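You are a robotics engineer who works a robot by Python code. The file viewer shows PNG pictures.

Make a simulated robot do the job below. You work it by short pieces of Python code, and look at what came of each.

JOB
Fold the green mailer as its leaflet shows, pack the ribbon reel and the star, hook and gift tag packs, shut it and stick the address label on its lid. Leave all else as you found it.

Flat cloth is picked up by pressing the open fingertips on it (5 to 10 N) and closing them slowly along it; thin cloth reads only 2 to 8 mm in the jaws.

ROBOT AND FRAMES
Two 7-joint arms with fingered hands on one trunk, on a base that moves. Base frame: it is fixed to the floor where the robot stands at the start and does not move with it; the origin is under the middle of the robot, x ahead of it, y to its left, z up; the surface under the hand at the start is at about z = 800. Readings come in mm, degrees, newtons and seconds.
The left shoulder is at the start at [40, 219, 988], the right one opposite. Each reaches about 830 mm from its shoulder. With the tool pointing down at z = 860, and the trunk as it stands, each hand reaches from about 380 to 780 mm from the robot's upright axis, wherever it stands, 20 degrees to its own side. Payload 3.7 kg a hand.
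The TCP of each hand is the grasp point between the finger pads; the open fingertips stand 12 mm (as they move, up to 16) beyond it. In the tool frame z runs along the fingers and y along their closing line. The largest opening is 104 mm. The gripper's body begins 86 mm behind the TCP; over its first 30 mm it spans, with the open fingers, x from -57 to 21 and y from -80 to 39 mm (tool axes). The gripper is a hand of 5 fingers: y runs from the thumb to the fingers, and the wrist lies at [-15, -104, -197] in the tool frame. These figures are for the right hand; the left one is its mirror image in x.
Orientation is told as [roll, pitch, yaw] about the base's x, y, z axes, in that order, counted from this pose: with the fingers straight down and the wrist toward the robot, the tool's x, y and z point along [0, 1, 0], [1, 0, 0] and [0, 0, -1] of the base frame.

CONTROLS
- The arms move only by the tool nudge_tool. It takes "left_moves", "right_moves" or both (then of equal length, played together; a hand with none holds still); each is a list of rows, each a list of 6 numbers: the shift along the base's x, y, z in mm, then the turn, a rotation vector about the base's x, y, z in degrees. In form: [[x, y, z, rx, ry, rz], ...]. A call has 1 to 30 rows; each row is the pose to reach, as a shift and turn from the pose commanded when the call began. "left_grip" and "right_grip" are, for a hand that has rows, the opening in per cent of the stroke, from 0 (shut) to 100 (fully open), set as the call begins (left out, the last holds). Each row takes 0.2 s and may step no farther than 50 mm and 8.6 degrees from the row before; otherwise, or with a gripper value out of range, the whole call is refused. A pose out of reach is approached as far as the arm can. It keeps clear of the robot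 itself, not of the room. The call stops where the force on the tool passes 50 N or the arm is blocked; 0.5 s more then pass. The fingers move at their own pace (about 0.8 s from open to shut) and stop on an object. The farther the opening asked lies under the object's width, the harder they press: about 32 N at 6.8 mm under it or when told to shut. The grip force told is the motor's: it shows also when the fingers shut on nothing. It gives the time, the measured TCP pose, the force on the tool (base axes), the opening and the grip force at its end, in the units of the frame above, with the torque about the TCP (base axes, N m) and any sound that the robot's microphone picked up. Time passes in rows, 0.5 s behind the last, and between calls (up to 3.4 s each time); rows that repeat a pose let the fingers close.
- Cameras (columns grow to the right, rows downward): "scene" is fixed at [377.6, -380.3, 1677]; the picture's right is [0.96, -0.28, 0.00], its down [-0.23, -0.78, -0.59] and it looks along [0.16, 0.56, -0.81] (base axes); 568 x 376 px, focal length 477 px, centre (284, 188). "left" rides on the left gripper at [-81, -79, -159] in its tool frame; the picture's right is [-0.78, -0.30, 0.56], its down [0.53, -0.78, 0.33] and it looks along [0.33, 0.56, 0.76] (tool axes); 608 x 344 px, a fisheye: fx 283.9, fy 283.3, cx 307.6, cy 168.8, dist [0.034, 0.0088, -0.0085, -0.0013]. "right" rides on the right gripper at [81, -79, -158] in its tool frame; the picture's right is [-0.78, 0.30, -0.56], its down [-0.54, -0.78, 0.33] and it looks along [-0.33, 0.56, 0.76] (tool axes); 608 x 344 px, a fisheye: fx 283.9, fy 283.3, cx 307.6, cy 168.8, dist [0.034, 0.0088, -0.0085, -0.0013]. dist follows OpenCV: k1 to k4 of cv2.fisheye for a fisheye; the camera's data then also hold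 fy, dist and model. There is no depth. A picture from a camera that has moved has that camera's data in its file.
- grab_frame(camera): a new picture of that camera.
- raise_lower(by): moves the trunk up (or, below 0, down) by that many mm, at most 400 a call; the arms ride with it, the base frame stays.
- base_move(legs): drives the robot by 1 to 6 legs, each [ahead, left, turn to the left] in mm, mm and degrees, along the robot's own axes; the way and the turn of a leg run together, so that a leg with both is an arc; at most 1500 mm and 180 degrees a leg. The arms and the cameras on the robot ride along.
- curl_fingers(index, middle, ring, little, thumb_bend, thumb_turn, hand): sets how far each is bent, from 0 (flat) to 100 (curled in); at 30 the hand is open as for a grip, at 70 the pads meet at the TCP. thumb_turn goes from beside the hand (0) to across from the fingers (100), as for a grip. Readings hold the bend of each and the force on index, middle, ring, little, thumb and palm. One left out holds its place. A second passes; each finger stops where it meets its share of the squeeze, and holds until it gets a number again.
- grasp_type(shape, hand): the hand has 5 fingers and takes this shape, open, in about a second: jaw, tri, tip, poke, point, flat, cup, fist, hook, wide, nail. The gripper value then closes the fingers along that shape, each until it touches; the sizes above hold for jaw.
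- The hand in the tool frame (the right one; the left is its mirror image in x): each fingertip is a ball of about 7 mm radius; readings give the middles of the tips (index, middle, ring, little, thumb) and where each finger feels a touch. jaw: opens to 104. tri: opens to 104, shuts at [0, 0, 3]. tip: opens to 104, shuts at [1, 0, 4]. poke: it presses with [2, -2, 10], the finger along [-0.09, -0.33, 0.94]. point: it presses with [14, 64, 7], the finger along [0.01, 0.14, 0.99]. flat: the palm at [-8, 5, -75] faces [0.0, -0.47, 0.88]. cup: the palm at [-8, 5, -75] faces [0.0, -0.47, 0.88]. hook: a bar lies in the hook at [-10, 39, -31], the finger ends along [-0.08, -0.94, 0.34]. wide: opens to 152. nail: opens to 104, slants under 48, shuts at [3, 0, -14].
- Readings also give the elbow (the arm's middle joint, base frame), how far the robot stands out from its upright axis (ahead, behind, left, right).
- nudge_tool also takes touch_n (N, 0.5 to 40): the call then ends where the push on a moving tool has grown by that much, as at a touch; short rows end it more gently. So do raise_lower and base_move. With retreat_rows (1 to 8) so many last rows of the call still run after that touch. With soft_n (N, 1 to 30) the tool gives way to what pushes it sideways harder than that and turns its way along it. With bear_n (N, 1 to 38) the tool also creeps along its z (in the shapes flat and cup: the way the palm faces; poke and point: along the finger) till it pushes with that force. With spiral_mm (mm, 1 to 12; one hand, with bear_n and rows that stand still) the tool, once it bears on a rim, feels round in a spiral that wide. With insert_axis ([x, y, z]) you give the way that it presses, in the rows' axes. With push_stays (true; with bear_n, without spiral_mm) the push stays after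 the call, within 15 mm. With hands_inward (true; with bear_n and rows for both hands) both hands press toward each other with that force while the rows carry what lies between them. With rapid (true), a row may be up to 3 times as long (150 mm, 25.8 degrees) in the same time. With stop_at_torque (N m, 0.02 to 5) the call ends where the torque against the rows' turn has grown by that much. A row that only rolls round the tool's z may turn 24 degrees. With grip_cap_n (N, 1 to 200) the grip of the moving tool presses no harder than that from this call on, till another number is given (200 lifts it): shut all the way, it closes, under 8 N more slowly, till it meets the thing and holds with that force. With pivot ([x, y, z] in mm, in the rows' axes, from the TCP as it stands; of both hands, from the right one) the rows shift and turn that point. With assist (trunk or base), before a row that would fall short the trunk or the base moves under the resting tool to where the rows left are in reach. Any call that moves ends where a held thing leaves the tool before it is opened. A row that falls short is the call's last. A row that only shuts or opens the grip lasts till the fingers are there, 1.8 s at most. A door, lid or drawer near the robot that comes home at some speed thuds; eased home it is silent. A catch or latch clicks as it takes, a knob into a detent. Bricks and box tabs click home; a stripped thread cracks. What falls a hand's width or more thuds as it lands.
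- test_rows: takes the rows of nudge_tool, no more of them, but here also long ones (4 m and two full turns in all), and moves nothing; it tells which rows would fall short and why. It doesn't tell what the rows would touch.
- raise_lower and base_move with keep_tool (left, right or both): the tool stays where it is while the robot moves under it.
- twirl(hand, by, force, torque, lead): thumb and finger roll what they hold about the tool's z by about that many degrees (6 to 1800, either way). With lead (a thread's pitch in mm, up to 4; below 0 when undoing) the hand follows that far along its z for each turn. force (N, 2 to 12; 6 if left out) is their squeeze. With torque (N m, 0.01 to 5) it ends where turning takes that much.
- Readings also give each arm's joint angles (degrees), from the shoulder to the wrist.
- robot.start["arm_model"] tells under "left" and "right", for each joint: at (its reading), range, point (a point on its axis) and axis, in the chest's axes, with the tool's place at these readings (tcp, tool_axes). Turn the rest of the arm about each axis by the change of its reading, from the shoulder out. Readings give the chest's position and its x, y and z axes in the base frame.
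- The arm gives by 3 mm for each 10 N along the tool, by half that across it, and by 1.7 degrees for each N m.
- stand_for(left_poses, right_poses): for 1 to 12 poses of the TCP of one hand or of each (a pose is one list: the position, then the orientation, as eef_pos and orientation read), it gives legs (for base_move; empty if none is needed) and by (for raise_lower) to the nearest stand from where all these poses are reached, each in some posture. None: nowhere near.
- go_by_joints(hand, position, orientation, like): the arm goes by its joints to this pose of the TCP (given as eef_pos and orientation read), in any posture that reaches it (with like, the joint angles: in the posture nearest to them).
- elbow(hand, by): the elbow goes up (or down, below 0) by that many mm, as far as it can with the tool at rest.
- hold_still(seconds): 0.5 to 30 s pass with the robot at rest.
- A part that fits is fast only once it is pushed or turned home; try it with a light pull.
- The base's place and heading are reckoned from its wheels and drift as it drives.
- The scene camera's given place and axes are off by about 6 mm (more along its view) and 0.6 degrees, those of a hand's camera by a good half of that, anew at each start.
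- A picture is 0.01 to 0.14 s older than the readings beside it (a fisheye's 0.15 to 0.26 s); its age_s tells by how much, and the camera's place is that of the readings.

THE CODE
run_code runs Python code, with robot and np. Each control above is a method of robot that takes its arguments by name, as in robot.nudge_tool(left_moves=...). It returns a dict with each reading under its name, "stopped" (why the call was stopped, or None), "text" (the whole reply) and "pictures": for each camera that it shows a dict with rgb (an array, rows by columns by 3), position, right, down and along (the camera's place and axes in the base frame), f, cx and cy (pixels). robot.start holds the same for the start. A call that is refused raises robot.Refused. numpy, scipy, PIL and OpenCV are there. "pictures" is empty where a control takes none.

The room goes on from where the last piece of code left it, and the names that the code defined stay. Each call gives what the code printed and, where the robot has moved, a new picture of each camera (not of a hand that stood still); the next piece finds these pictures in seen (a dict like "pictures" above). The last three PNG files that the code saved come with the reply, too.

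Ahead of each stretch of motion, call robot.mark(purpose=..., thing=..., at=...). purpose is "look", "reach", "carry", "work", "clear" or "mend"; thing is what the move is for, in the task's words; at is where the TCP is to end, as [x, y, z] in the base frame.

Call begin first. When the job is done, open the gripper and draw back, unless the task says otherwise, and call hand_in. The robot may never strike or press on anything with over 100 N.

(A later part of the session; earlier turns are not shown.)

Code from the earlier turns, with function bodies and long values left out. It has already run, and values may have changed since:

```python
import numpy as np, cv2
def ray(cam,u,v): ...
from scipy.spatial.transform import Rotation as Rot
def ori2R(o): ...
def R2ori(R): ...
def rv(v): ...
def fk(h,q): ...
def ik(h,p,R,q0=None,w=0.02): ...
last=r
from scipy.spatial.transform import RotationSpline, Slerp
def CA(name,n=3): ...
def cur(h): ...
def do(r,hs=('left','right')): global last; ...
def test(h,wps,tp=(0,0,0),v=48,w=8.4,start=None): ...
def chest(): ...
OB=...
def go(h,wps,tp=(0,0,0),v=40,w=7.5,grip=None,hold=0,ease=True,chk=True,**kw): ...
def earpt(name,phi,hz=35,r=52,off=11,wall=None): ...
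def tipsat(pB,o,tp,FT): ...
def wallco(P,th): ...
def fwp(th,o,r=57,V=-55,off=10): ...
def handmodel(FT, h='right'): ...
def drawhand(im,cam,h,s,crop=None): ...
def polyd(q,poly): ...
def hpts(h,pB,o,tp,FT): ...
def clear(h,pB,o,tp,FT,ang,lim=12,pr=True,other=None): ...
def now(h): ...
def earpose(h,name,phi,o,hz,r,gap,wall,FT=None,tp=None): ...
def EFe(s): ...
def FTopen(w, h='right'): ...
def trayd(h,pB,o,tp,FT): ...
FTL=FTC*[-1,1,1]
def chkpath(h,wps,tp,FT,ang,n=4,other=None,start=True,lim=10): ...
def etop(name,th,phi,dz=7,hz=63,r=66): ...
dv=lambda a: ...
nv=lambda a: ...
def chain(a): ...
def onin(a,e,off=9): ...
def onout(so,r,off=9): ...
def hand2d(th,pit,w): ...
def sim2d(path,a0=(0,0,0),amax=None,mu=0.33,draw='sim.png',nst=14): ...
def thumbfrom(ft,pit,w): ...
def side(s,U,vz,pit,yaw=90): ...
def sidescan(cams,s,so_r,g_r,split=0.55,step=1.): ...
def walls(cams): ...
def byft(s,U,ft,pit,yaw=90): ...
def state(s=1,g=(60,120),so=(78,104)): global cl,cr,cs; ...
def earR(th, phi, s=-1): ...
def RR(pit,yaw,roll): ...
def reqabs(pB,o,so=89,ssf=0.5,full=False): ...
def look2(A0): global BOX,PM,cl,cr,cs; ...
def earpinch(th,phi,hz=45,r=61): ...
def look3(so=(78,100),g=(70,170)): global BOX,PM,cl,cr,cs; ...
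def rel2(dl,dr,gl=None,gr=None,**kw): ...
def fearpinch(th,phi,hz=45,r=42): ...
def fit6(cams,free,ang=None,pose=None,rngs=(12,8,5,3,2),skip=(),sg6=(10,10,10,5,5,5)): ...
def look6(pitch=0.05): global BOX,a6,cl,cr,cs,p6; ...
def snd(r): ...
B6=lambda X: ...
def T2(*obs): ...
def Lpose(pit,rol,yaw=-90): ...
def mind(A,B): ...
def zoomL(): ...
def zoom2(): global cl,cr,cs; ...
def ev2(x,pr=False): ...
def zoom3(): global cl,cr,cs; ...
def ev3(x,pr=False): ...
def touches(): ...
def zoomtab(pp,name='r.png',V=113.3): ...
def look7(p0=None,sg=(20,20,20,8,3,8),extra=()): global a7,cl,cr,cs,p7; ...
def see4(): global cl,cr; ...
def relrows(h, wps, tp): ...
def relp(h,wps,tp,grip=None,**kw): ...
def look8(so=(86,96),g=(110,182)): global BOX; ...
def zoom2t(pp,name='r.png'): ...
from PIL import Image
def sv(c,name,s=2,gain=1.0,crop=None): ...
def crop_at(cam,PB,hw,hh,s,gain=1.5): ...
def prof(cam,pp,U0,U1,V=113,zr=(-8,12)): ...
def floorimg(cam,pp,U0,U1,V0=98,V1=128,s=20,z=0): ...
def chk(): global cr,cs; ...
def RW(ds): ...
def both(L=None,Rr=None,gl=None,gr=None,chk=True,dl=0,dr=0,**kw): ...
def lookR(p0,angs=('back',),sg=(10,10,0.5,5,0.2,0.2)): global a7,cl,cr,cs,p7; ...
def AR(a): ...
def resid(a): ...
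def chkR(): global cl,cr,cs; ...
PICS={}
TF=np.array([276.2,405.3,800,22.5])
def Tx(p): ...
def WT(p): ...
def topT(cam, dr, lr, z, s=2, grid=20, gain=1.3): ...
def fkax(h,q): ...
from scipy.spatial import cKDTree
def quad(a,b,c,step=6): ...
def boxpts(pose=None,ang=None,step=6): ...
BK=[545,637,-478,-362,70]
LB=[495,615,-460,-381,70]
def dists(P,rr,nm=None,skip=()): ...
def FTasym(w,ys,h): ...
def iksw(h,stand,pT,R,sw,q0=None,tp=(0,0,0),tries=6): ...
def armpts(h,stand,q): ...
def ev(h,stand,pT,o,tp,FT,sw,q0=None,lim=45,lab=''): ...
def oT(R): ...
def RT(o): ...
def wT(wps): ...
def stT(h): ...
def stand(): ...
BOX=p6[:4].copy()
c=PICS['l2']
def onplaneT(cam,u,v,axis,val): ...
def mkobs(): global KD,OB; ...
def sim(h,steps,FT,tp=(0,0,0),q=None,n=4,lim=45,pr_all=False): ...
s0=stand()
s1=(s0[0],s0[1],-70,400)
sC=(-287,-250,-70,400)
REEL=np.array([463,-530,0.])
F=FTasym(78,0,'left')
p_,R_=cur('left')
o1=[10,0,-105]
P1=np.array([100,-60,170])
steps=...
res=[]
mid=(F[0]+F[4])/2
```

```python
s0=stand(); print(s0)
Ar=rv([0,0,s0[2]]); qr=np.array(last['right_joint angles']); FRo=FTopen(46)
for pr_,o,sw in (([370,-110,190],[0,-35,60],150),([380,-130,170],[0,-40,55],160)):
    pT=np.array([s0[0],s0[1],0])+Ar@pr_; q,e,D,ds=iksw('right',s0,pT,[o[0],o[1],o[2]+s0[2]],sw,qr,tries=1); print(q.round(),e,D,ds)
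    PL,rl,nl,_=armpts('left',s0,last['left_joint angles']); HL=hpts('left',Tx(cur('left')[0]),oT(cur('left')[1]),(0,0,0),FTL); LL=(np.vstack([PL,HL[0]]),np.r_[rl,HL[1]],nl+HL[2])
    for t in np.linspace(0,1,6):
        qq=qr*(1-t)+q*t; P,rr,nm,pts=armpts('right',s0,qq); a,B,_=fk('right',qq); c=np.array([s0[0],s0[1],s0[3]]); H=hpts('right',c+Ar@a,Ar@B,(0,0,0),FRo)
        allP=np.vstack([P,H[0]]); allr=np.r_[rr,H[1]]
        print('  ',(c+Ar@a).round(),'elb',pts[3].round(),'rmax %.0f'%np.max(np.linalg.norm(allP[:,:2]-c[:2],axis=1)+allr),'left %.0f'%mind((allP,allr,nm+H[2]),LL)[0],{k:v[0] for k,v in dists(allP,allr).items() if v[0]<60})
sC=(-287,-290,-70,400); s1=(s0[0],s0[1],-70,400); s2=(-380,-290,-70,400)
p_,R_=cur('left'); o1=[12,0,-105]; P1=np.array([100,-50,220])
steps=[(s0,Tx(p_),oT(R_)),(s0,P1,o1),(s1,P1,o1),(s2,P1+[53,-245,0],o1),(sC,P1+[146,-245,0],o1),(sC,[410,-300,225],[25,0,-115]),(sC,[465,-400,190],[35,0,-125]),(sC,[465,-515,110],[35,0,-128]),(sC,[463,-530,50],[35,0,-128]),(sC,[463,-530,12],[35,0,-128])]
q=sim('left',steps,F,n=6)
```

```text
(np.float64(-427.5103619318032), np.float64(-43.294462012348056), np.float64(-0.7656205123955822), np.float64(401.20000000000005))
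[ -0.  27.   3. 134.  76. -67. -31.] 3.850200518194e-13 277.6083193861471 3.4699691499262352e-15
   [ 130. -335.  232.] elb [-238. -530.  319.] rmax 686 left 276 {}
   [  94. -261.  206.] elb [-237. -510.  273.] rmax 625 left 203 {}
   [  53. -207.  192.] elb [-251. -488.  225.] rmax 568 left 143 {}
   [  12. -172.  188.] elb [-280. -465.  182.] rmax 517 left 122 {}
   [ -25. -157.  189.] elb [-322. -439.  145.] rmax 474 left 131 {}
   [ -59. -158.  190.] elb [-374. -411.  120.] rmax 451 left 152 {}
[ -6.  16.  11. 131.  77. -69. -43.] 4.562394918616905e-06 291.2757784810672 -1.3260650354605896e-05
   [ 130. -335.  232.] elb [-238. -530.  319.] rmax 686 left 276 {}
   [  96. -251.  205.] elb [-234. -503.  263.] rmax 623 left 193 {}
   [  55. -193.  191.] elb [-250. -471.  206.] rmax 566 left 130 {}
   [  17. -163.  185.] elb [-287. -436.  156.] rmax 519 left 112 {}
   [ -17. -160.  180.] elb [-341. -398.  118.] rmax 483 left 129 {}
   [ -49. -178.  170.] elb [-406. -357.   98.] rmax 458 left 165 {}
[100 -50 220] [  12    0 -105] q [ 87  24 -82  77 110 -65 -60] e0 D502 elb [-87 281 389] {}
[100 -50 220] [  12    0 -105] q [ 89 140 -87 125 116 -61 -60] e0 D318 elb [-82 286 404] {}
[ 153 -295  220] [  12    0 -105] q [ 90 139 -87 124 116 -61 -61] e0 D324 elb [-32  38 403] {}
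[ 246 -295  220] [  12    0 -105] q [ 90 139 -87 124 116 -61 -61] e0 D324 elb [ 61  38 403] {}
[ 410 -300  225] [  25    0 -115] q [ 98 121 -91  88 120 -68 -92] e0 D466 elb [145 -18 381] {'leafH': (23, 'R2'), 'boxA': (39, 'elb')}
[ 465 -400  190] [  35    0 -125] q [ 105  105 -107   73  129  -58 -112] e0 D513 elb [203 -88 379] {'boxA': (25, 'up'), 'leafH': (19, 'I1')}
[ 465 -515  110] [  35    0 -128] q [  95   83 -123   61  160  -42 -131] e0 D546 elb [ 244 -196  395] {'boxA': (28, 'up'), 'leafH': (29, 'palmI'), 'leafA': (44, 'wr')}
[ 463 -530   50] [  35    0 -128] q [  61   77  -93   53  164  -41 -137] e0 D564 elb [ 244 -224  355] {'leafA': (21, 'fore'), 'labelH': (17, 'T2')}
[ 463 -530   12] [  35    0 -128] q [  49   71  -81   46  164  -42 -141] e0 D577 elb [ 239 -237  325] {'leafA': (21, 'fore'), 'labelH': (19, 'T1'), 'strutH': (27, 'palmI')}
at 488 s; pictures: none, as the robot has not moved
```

```python
robot.mark(purpose='clear',thing='right arm (tucked in, clear of the side wall)',at=WT([-59,-158,190]).round().tolist())
r=do(robot.go_by_joints(hand='right',position=WT([-59,-158,190]).round(1).tolist(),orientation=R2ori(RT([0,-35,59])).round(1).tolist(),like=[0,27,3,134,76,-67,-31]),('right',)); stT('right'); print(r['stands out'])
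robot.mark(purpose='reach',thing='ribbon reel',at=WT([463,-530,12]).round().tolist())
r=go('left',wT([([95,-20,185],[5,0,-82]),(P1,o1)]),grip=52,v=45,w=8.3); stT('left'); print(r['stands out'])
```

```text
t 490.2 stopped: None | chest z 1199.7 base [-106.8, 198.4, 21.8]
  right tcpB [-171.1 -126.6  186.8] oB [  0.1 -35.   53.3] FB [-0.6 -0.1  0. ] w 46.0 ff [0.0, 0.0, 0.0, 0.0, 0.1, 0.1] q [  5  56 -16 134  82 -37 -24] elb [-514. -459.  219.]
right T [ -57.2 -158.2  189.8] [  0.1 -35.   59.1] elb [-365. -523.  222.] base [-433.  -45.] -0.7 chest 399.70000000000005
[583.0, 316.0, 463.0, 560.0]
t 491.9 stopped: None | chest z 1202.8 base [-106.8, 198.4, 21.8]
  left tcpB [ -3.4 -34.4 216. ] oB [  11.9    0.1 -110.8] FB [-0.3  0.6  0.2] w 76.9 ff [0.0, 0.1, 0.0, 0.0, 0.0, 0.0] q [ 87  24 -83  77 110 -65 -60] elb [-159.  315.  391.]
  >> left joints allow a turn about the tool's z of [110.0, -210.0]
left T [100.4 -49.6 219. ] [  11.9    0.1 -105. ] elb [-90. 283. 394.] base [-433.  -45.] -0.7 chest 402.79999999999995
[585.0, 315.0, 397.0, 560.0]
at 492 s; pictures: scene, right, left
```

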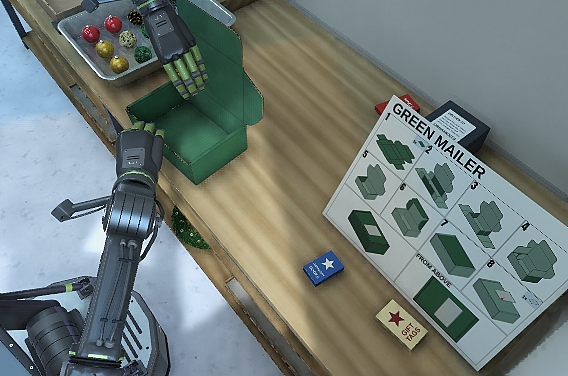

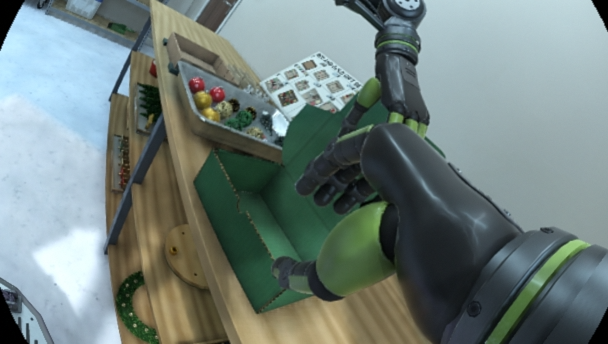

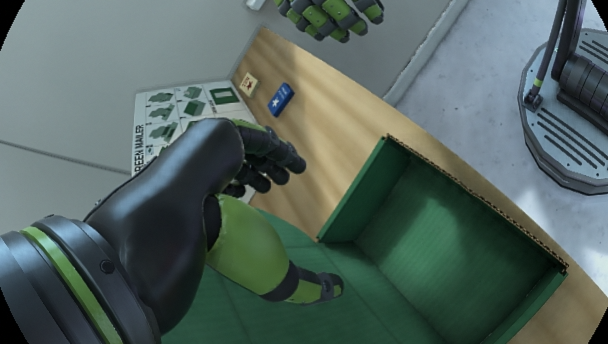

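```python
PICS['s2']=CA('scene',8); PICS['l3']=CA('left',6)
r=do(robot.base_move(legs=[[0,0,-69.3]],keep_tool='left')); stT('left'); stT('right'); print(r['stands out'])
```

```text
t 502.1 stopped: None | chest z 1199.8 base [-103.3, 202.5, -48.0]
  left tcpB [ -3.9 -39.  216.5] oB [  12.    -0.2 -111.5] FB [-0.2  0.  -0.6] w 76.9 ff [0.1, 0.0, 0.0, 0.0, 0.0, 0.0] q [ 89 140 -86 124 117 -61 -60] elb [-154.  315.  404.]
  right tcpB [-552.1 -361.7  188. ] oB [ -0.1 -35.  -16.4] FB [ 0.2 -0.5  0. ] w 46.0 ff [0.0, 0.0, 0.1, 0.0, 0.0, 0.1] q [  5  56 -16 134  82 -37 -24] elb [-980. -159.  219.]
left T [100.4 -54.2 219.5] [  12.    -0.2 -105.7] elb [-84. 283. 407.] base [-428.  -42.] -70.5 chest 399.79999999999995
right T [-412.7 -430.3  191. ] [ -0.1 -35.  -10.6] elb [-859. -272.  222.] base [-428.  -42.] -70.5 chest 399.79999999999995
[430.0, 318.0, 592.0, 558.0]
at 502 s; pictures: scene, right, left
```

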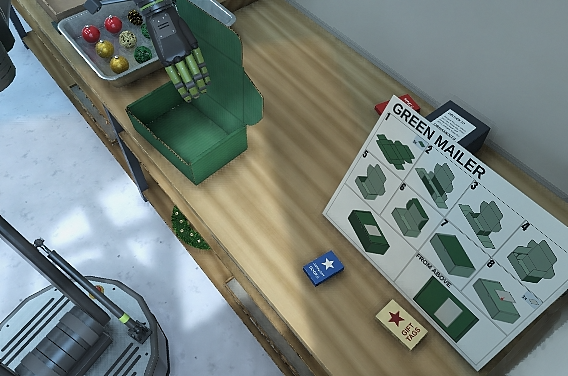

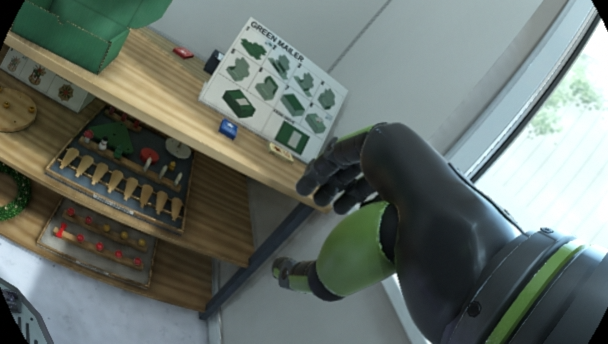

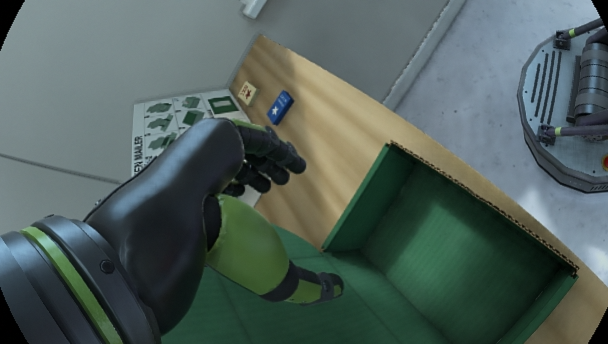

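```python
cr=CA('right',4); cl=CA('left',4); sv(cr,'r.png',2,1.7)
print('table corner',onplaneT(cr,330,211,2,0).round(),onplaneT(cl,261,34,2,0).round())
for l in(-780,-810): print('shelf corner',onplaneT(cr,248,266,1,l).round(),'sill',onplaneT(cl,252,17,1,l).round(),onplaneT(cr,385,283,1,l).round())
cs=CA('scene'); sv(cs,'s.png',4,1.5,(0,90,300,376))
```

```text
table corner [  -7. -794.    0.] [  16. -802.    0.]
shelf corner [  78. -780. -385.] sill [ -14. -780.   63.] [-291. -780.   57.]
shelf corner [ 119. -810. -429.] sill [ -15. -810.   52.] [-274. -810.   43.]
at 502 s; pictures: r.png, s.png
```

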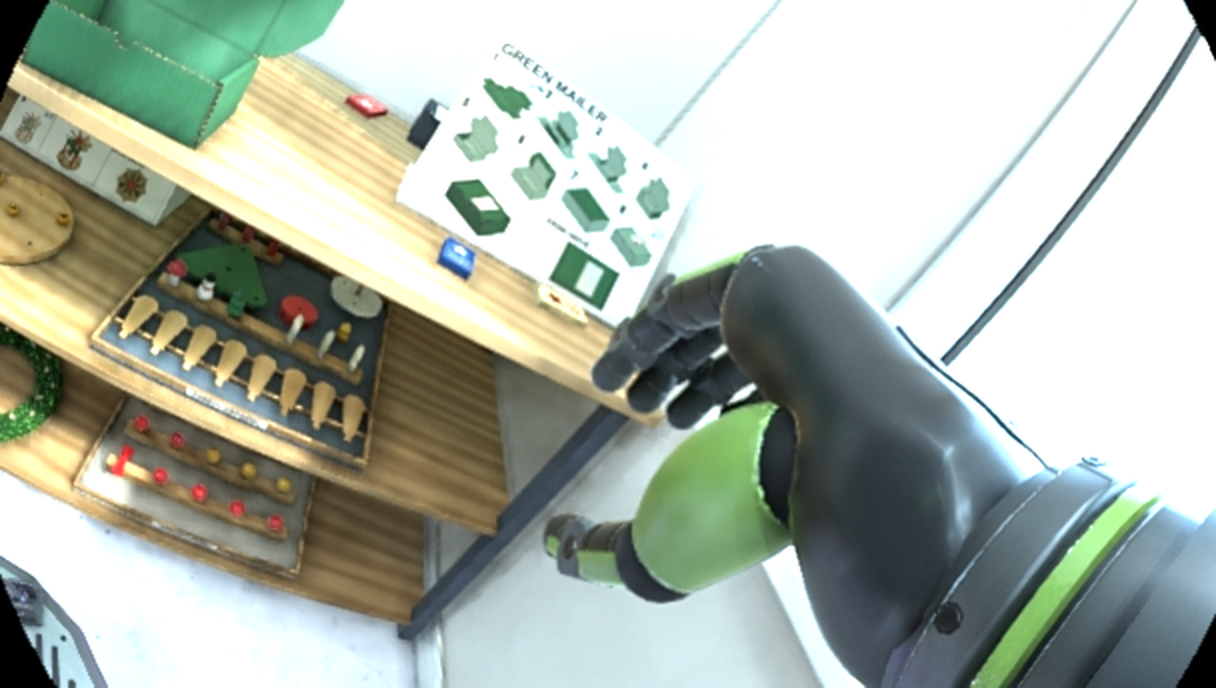

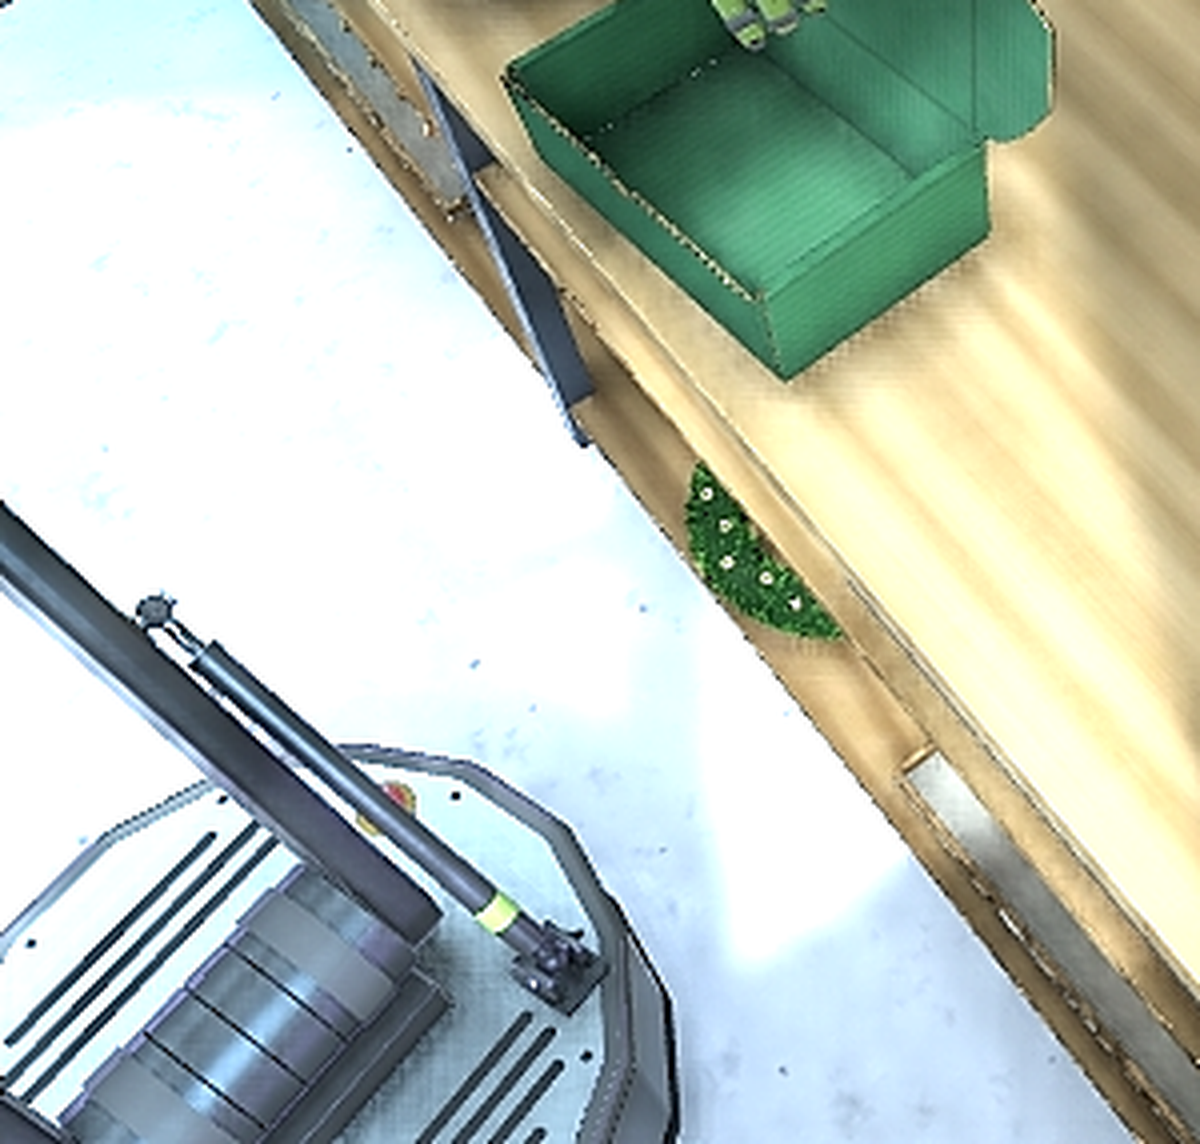

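```python
print('leg foot',onplaneT(cs,585/4,90+442/4,2,-800).round(),onplaneT(cr,404/2,634/2,2,-800).round())
def legT(dd,dl,turn=0):
    hd=last['robot x, y, heading'][2]-22.5; v=rv([0,0,-hd])@[dd,dl,0]; return [round(float(v[0]),1),round(float(v[1]),1),turn]
r=do(robot.base_move(legs=[legT(50,-246),legT(88,0)])); stT('left'); stT('right'); print(r['stands out'])
```

```text
leg foot [  56.  487. -800.] [  78. -791. -800.]
t 505.2 stopped: None | chest z 1200.7 base [112.0, 25.8, -47.9]
  left tcpB [ 108.6 -296.4  215.8] oB [  11.8   -0.2 -111.2] FB [-0.5  0.6 -0.6] w 76.9 ff [0.0, 0.0, 0.0, 0.1, 0.1, 0.1] q [ 89 140 -86 124 117 -61 -60] elb [-44.  56. 404.]
  right tcpB [-436.2 -621.6  188.3] oB [ -0.1 -34.8 -16.2] FB [-0.5  0.5 -0.2] w 46.0 ff [0.0, 0.1, 0.1, 0.0, 0.1, 0.0] q [  5  56 -16 133  82 -37 -24] elb [-868. -421.  217.]
left T [ 238.1 -299.   218.8] [  11.8   -0.2 -105.4] elb [ 51.  36. 407.] base [-297. -288.] -70.4 chest 400.70000000000005
right T [-271.2 -677.3  191.3] [ -0.1 -34.8 -10.4] elb [-721. -522.  220.] base [-297. -288.] -70.4 chest 400.70000000000005
[431.0, 318.0, 594.0, 556.0]
at 505 s; pictures: scene, right, left
```

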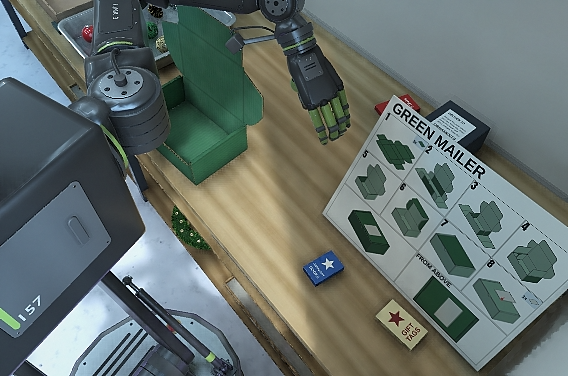

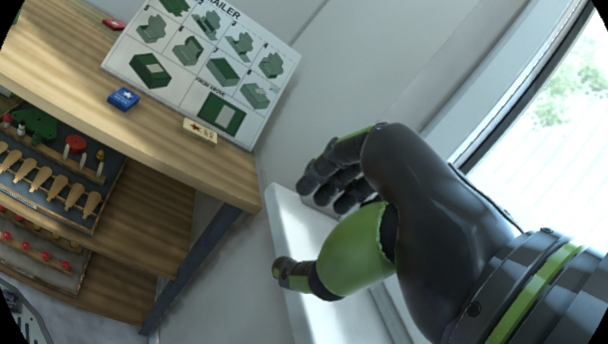

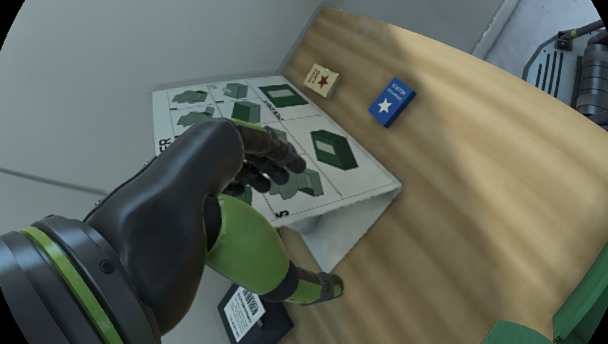

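```python
PICS['l4']=CA('left',8); c=PICS['l4']
Image.fromarray(np.hstack([topT(k,(60,300),(-720,-360),14,s=2.0) for k in (c,PICS['s2'])])).save('r.png')
Image.fromarray(np.hstack([topT(c,(440,680),(-520,-320),70,s=3),topT(PICS['s2'],(440,680),(-520,-320),70,s=3)])).save('s.png')
sv(c,'l.png',5,1.4,(200,170,420,344))
print('leaf corner',onplaneT(c,402,186,2,2).round(),Tx(c['position']).round())
```

```text
leaf corner [ 218. -371.    2.] [ 149. -193.  355.]
at 505 s; pictures: r.png, s.png, l.png
```

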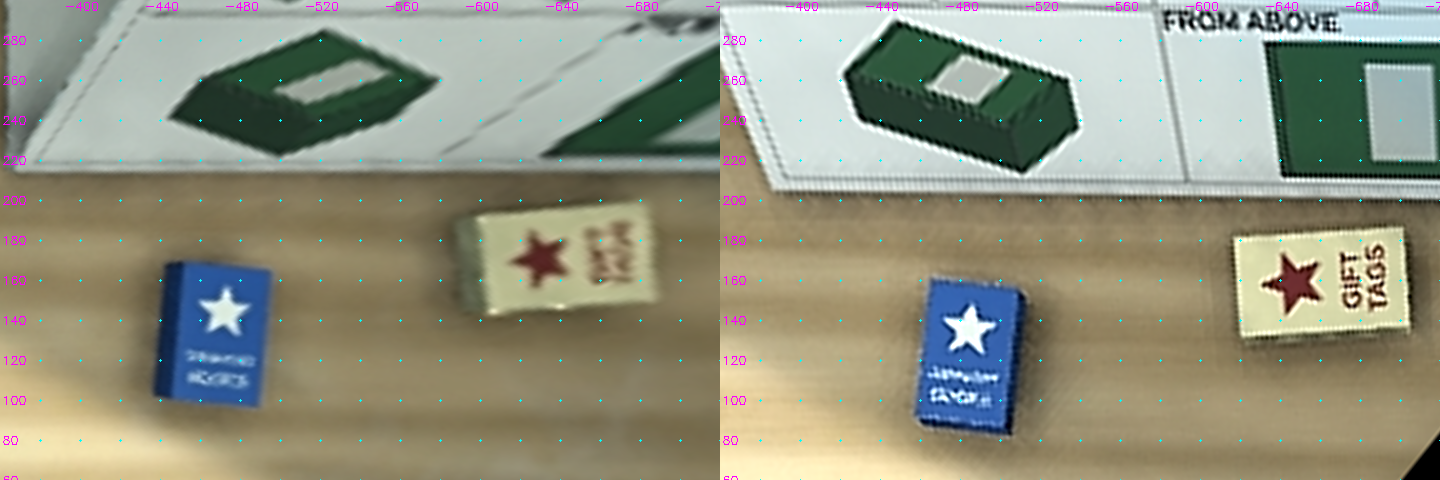

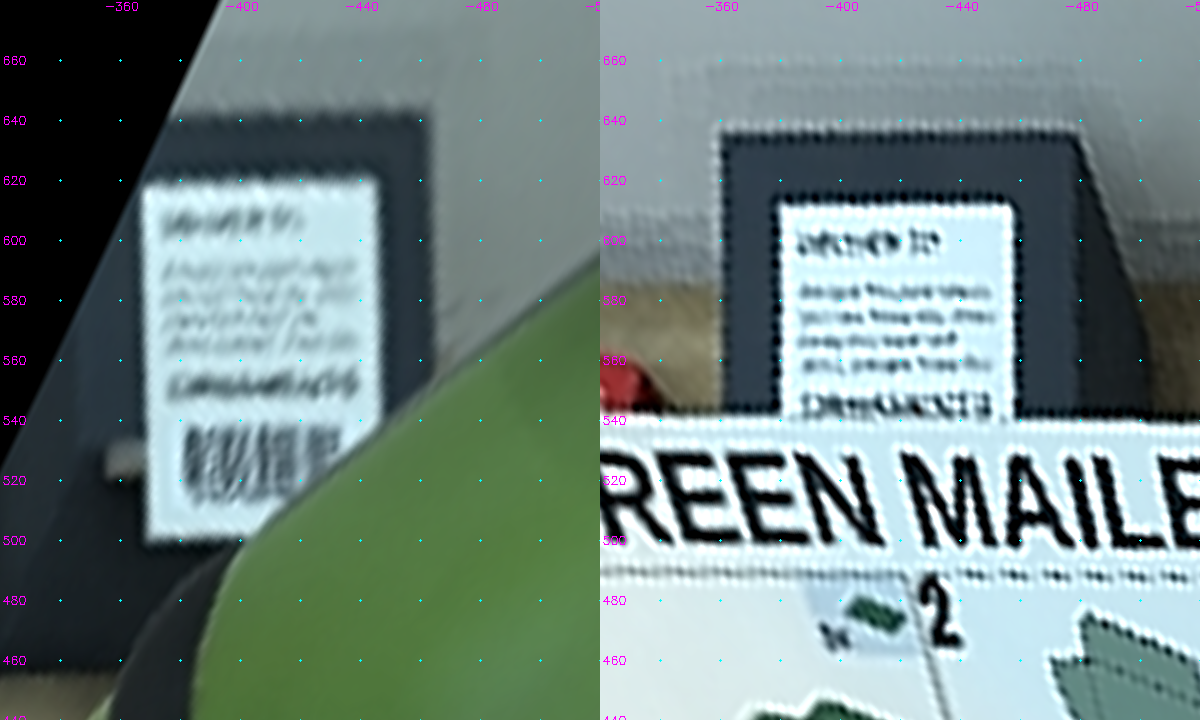

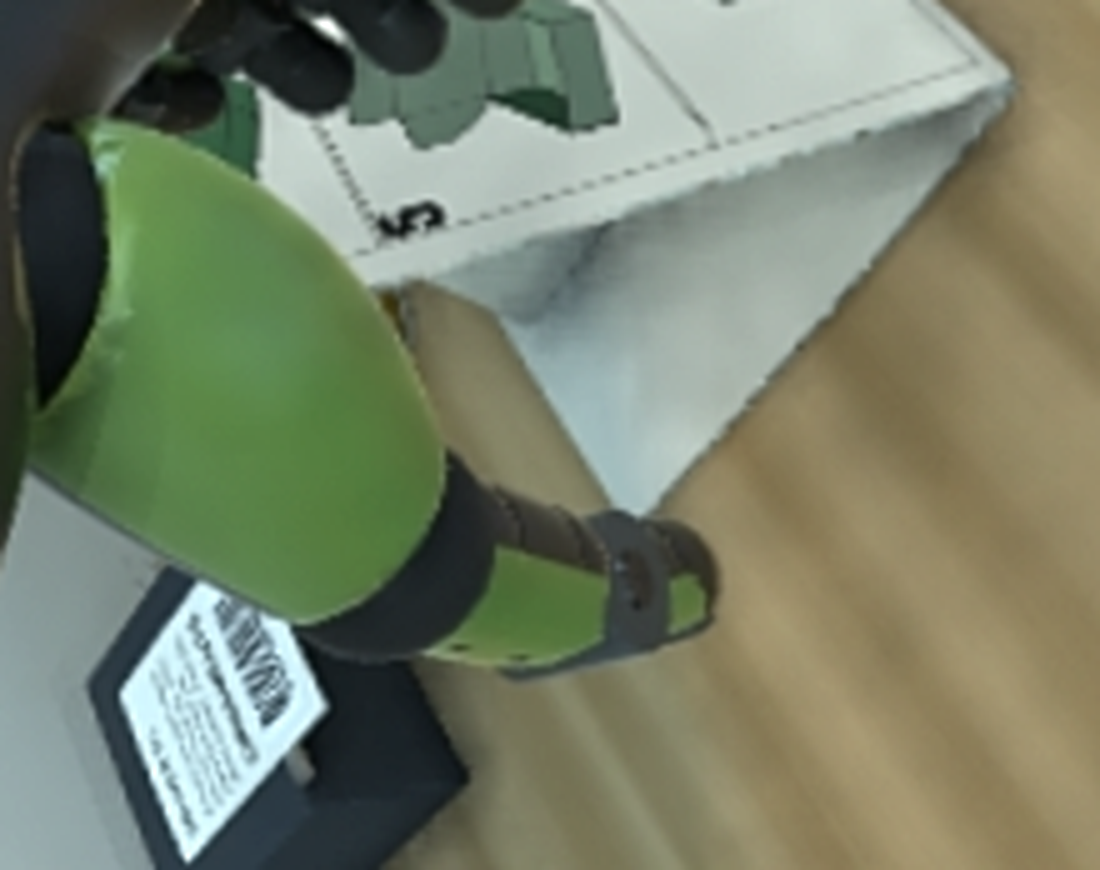

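```python
TF0=TF.copy(); BOXw=BOX.copy()
def setoff(dd,dl):
    global TF,BOX
    v=rv([0,0,22.5])@[dd,dl,0]; TF=TF0+np.r_[v,0]; BOX=BOXw+np.r_[v,0]
setoff(6,14); BK=[532,637,-478,-361,70]; LB=[493,614,-460,-381,70]; mkobs(); stT('left'); sC=stand(); print(sC)
p_,R_=cur('left')
wps=[([330,-295,228],[18,0,-109]),([425,-305,225],[27,0,-116]),([468,-400,190],[35,0,-125])]
wps2=[([466,-505,120],[35,0,-128]),([463,-530,60],[35,0,-128]),([463,-530,12],[35,0,-128])]
q=sim('left',[(sC,Tx(p_),oT(R_))]+[(sC,p,o) for p,o in wps+wps2],F,n=5)
test('left',wT(wps+wps2))
```

```text
left T [ 232.1 -313.   218.8] [  11.8   -0.2 -105.4] elb [ 45.  22. 407.] base [-303. -302.] -70.4 chest 400.70000000000005
(np.float64(-300.21458248080313), np.float64(-301.4930598390971), np.float64(-70.454866969003), np.float64(400.70000000000005))
[ 330 -295  228] [  18    0 -109] q [ 93 131 -87 103 119 -67 -78] e0 D411 elb [ 91   1 394] {}
[ 425 -305  225] [  27    0 -116] q [ 99 119 -91  80 122 -70 -99] e0 D492 elb [143 -42 381] {'leafH': (22, 'R2'), 'boxA': (38, 'elb')}
[ 468 -400  190] [  35    0 -125] q [ 105  104 -108   68  132  -60 -116] e0 D529 elb [ 193 -108  381] {'boxA': (30, 'elb'), 'leafH': (25, 'palmI')}
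[ 466 -505  120] [  35    0 -128] q [  96   85 -123   58  160  -46 -132] e0 D553 elb [ 229 -200  396] {'boxA': (36, 'up')}
[ 463 -530   60] [  35    0 -128] q [  60   77  -92   50  164  -44 -138] e0 D570 elb [ 231 -235  358] {'leafA': (17, 'fore'), 'labelH': (18, 'T2')}
[ 463 -530   12] [  35    0 -128] q [  46   71  -77   40  164  -47 -143] e0 D586 elb [ 225 -254  320] {'leafA': (16, 'fore'), 'labelH': (18, 'T2'), 'strutH': (27, 'palmI')}
every row is in reach
left fingertips at the last pose, as now bent (base frame): [[891.0, 62.0, 807.0], [904.0, 58.0, 816.0], [914.0, 54.0, 829.0], [918.0, 52.0, 849.0], [920.0, 150.0, 811.0]]
at 505 s; pictures: scene
```

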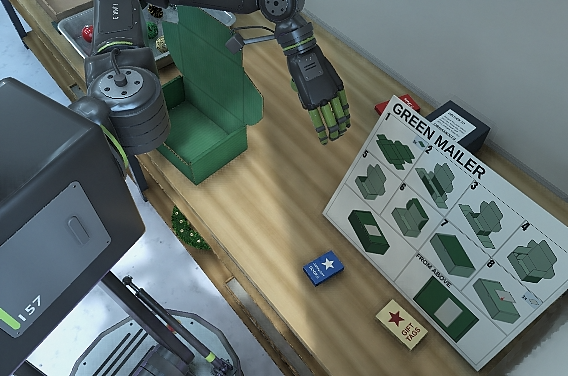

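```python
def realclr(h,lim=60):
    s=stand(); P,rr,nm,pts=armpts(h,s,last[h+'_joint angles']); p_,R_=cur(h); H=hpts(h,Tx(p_),oT(R_),(0,0,0),np.array(last[h+'_fingertips']))
    print('arm',{k:v for k,v in dists(P,rr,nm).items() if v[0]<lim},'hand',{k:v for k,v in dists(*H).items() if v[0]<lim})
robot.mark(purpose='reach',thing='ribbon reel',at=WT([463,-530,12]).round().tolist())
r=go('left',wT(wps+[([468,-455,160],[36,0,-127])]),v=32); stT('left'); realclr('left')
c=PICS['l5']=CA('left',8); sv(c,'l.png',2,1.5)
Image.fromarray(np.hstack([topT(c,(390,550),(-610,-450),z,s=3.6,gain=1.6) for z in (0,16)])).save('r.png'); print(Tx(c['position']))
```

```text
t 508.9 stopped: None | chest z 1199.0 base [111.8, 25.8, -47.9]
  left tcpB [ 317.2 -477.5  157.2] oB [  36.1    0.3 -132.6] FB [ 0.1 -0.   0.4] w 76.9 ff [0.0, 0.1, 0.1, 0.1, 0.1, 0.0] q [ 104   98 -115   67  140  -52 -120] elb [  94. -139.  384.]
  >> left joints allow a turn about the tool's z of [110.0, -90.0]
left T [ 463.9 -458.2  160.2] [  36.1    0.3 -126.8] elb [ 208. -144.  387.] base [-303. -302.] -70.4 chest 399.0
arm {'box': (46, 'up')} hand {'leaf': (35, 'palmI'), 'strut': (54, 'I1')}
[ 382.9 -297.8  239.2]
at 509 s; pictures: scene, left, l.png, r.png
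```

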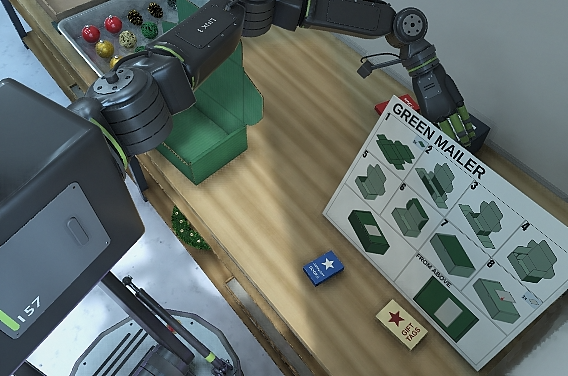

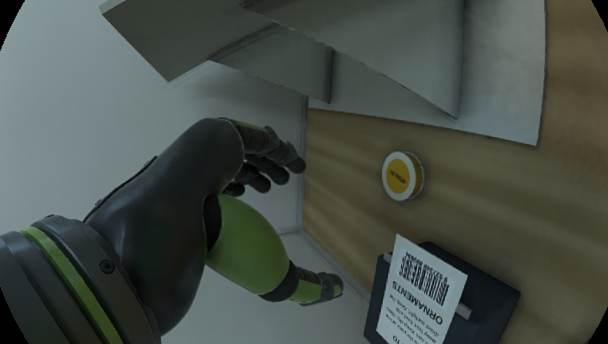

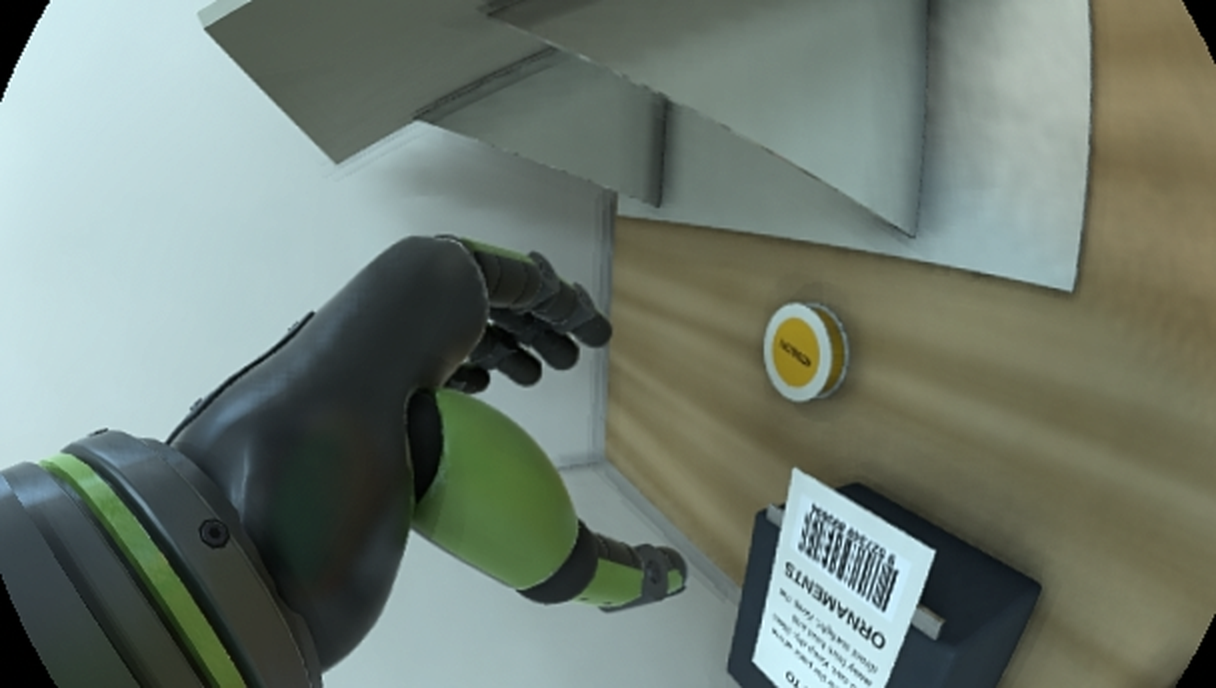

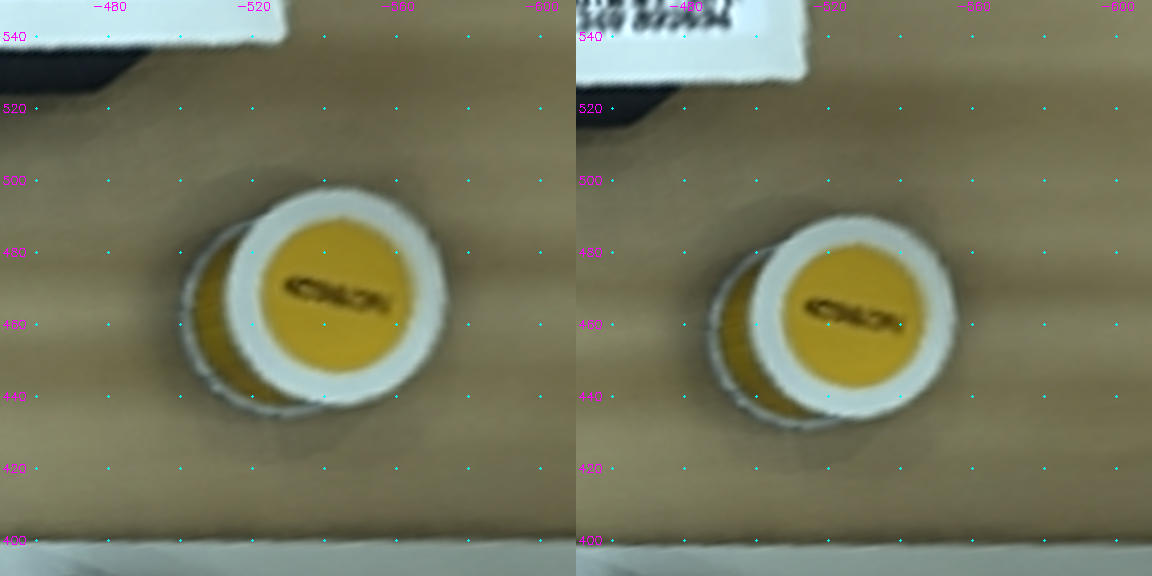

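```python
REEL=np.array([462.5,-528.5,0]); oR=[38,-3,-128]; R=ori2R(oR); Fg=FTasym(57,0,'left'); F=FTasym(74,0,'left')
T_=Fg@R.T; side_=ori2R([0,0,oR[2]])[:,0]; print(T_.round(1),(T_@side_).round(1))
g=REEL+[0,0,9-(T_[0,2]+T_[4,2])/2]-side_*2.5; print(g,tipsat(g,oR,(0,0,0),F).round(1))
p_,R_=cur('left'); sC=stand()
wps2=[([464,-510,118],[37,-1,-128]),(g+[-1,0,55],[38,-2,-128]),(g+[0,0,18],oR),(g,oR)]
q=sim('left',[(sC,Tx(p_),oT(R_))]+[(sC,p,o) for p,o in wps2],F,n=5)
test('left',wT(wps2))
```

```text
[[-23.7 -27.   -5.3]
 [-12.6 -34.9   5. ]
 [ -4.6 -41.5  18.5]
 [ -1.6 -41.7  40.4]
 [ 23.8  27.5  -4.2]] [-2.  11.5 21.9 24.4  1.8]
[ 460.5 -527.    13.7] [[ 431.3 -560.4    9.4]
 [ 442.4 -568.3   19.7]
 [ 450.3 -574.9   33.3]
 [ 453.3 -573.9   56.2]
 [ 489.2 -492.5    9.6]]
[ 464 -510  118] [  37   -1 -128] q [  96   86 -124   59  163  -44 -135] e0 D550 elb [ 227 -198  394] {'leafA': (44, 'wr')}
[ 460 -527   69] [  38   -2 -128] q [  47   81  -76   54  164  -43 -140] e0 D561 elb [ 228 -215  356] {'leafA': (25, 'fore'), 'labelH': (20, 'T2')}
[ 461 -527   32] [  38   -3 -128] q [  36   75  -64   47  164  -45 -145] e0 D576 elb [ 223 -229  324] {'leafA': (26, 'fore'), 'labelH': (17, 'T2'), 'strutH': (24, 'palmI')}
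[ 461 -527   14] [  38   -3 -128] q [  35   72  -62   43  164  -47 -147] e0 D583 elb [ 220 -238  310] {'leafA': (33, 'fore'), 'strutH': (20, 'palmI'), 'labelH': (19, 'T1')}
every row is in reach
left fingertips at the last pose, as now bent (base frame): [[890.0, 68.0, 811.0], [903.0, 65.0, 821.0], [912.0, 62.0, 834.0], [916.0, 61.0, 854.0], [919.0, 156.0, 810.0]]
at 509 s; pictures: scene
```

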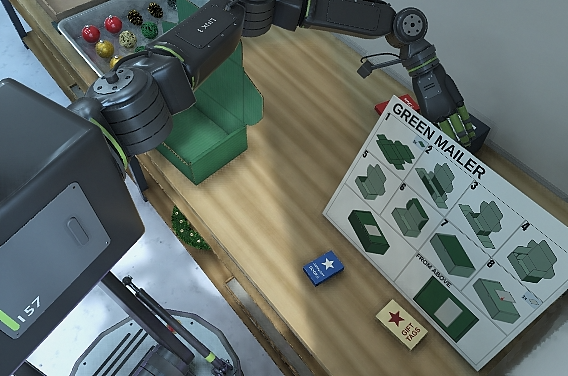

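```python
r=go('left',wT(wps2[:2]),v=22,grip=49); stT('left'); realclr('left')
c=CA('left',4); cs=CA('scene'); sv(cs,'s.png',4,1.4,(260,0,520,190))
Image.fromarray(topT(c,(390,550),(-610,-450),15,s=3.6,gain=1.6)).save('r.png')
```

```text
t 511.1 stopped: None | chest z 1199.0 base [111.8, 25.8, -47.8]
  left tcpB [ 307.2 -544.4   67.7] oB [  37.9   -2.1 -134.1] FB [-0.8 -0.4  0.3] w 74.3 ff [0.0, 0.0, 0.0, 0.1, 0.0, 0.0] q [  49   81  -78   55  165  -43 -141] elb [ 106. -210.  357.]
  >> left joints allow a turn about the tool's z of [110.0, 0.0]
left T [ 460.6 -525.8   70.7] [  37.9   -2.1 -128.3] elb [ 227. -213.  360.] base [-303. -302.] -70.3 chest 399.0
arm {'leaf': (27, 'fore')} hand {'leaf': (50, 'wrist'), 'strut': (34, 'palmI'), 'block': (37, 'T3'), 'label': (19, 'T2')}
at 511 s; pictures: scene, left, s.png, r.png
```

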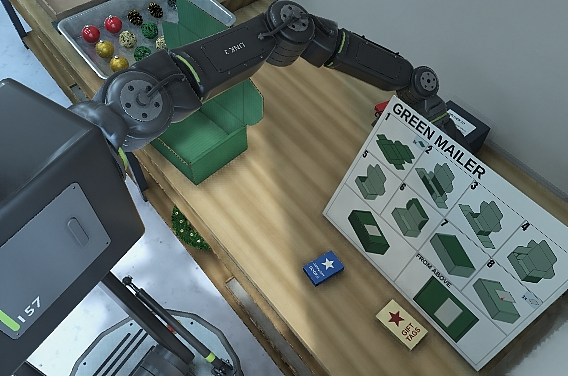

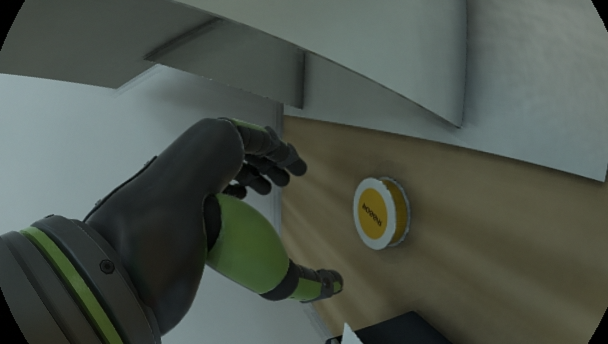

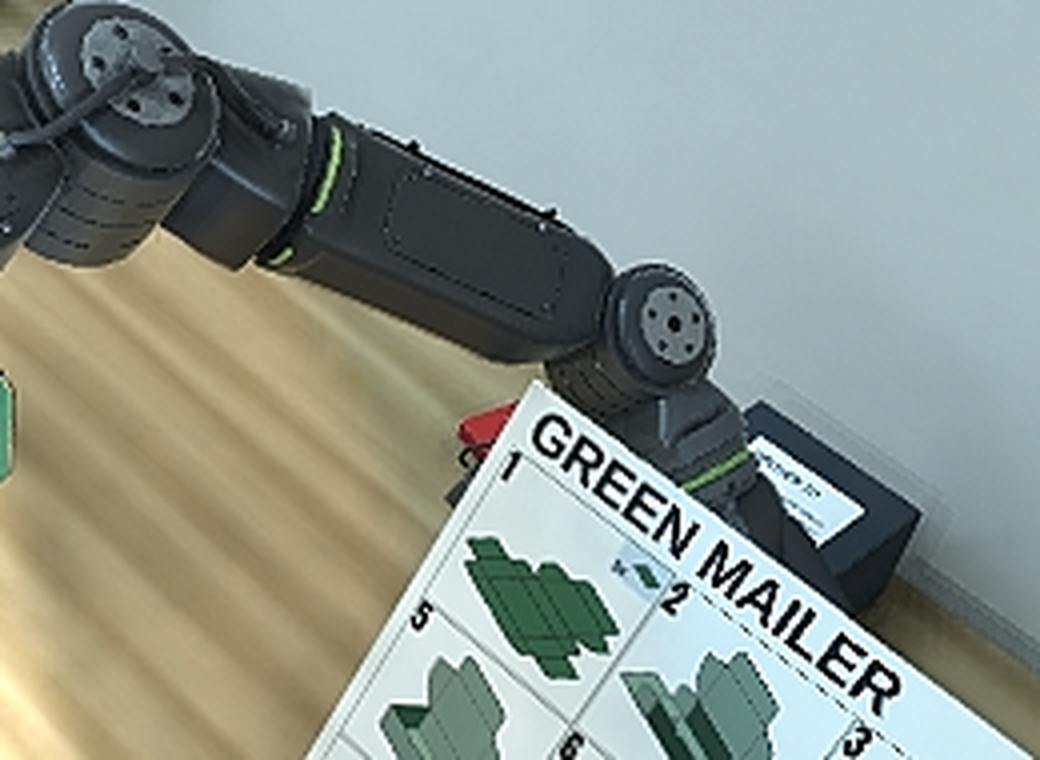

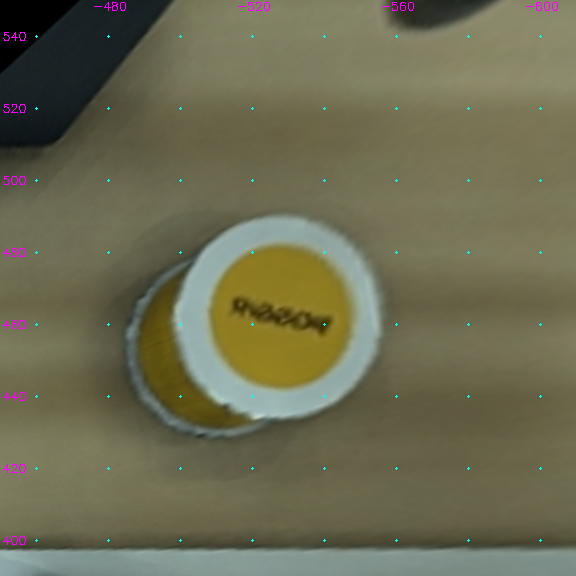

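```python
g2=g+[-0.5,0.7,0]
r=go('left',wT([(g2+[0,0,18],oR),(g2,oR)]),v=16); stT('left'); realclr('left')
def tipsT(h):
    p,R=cur(h); return Tx(p+np.array(last[h+'_fingertips'])@R.T).round(1)
print(tipsT('left'))
assert r['stopped'] is None and np.linalg.norm(r['left_ft_force'])<8
r=do(robot.nudge_tool(left_moves=[[0,0,0,0,0,0]],left_grip=25,grip_cap_n=14),('left',)); print(tipsT('left'))
```

```text
t 512.6 stopped: None | chest z 1201.5 base [111.8, 25.8, -47.8]
  left tcpB [ 307.3 -543.8   11.5] oB [  38.3   -2.9 -133.7] FB [ 0.2 -0.3  1.1] w 74.3 ff [0.0, 0.0, 0.0, 0.0, 1.0, 0.1] q [  31   72  -56   44  161  -46 -146] elb [  99. -226.  305.]
  >> left_touch [None, None, None, None, [-2.4, -51.5, 11.2]]
  >> left joints allow a turn about the tool's z of [100.0, -360.0]
left T [ 460.7 -525.2   14.5] [  38.3   -2.9 -127.9] elb [ 222. -230.  308.] base [-303. -302.] -70.3 chest 401.5
arm {'leaf': (35, 'fore')} hand {'strut': (19, 'palmI'), 'block': (37, 'T3'), 'label': (24, 'T1')}
[[ 432.  -558.9    9.3]
 [ 442.1 -567.7   20.2]
 [ 450.5 -573.2   33.8]
 [ 454.2 -574.7   52.6]
 [ 489.7 -491.6    9.4]]
t 513.5 stopped: None | chest z 1201.5 base [111.8, 25.8, -47.9]
  left tcpB [ 306.9 -543.9   11.9] oB [  38.2   -3.  -133.8] FB [-0.6 -0.6  2.2] w 50.2 ff [2.3, 1.3, 0.0, 0.0, 3.3, 0.1] q [  31   72  -56   44  161  -46 -146] elb [  99. -226.  305.]
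  >> left_mean force [-0.04, 0.13, 1.76]
  >> left_touch [[-7.0, 29.9, 7.6], [8.1, 26.5, 6.2], None, None, [0.2, -30.0, 3.2]]
  >> right_mean force [0.2, 0.08, -0.44]
  >> left joints allow a turn about the tool's z of [100.0, -360.0]
[[ 438.6 -549.7    9.8]
 [ 451.1 -555.8   20.1]
 [ 461.  -559.    33.1]
 [ 463.4 -562.5   52.2]
 [ 482.7 -499.4   10.5]]
at 513 s; pictures: scene, left
```

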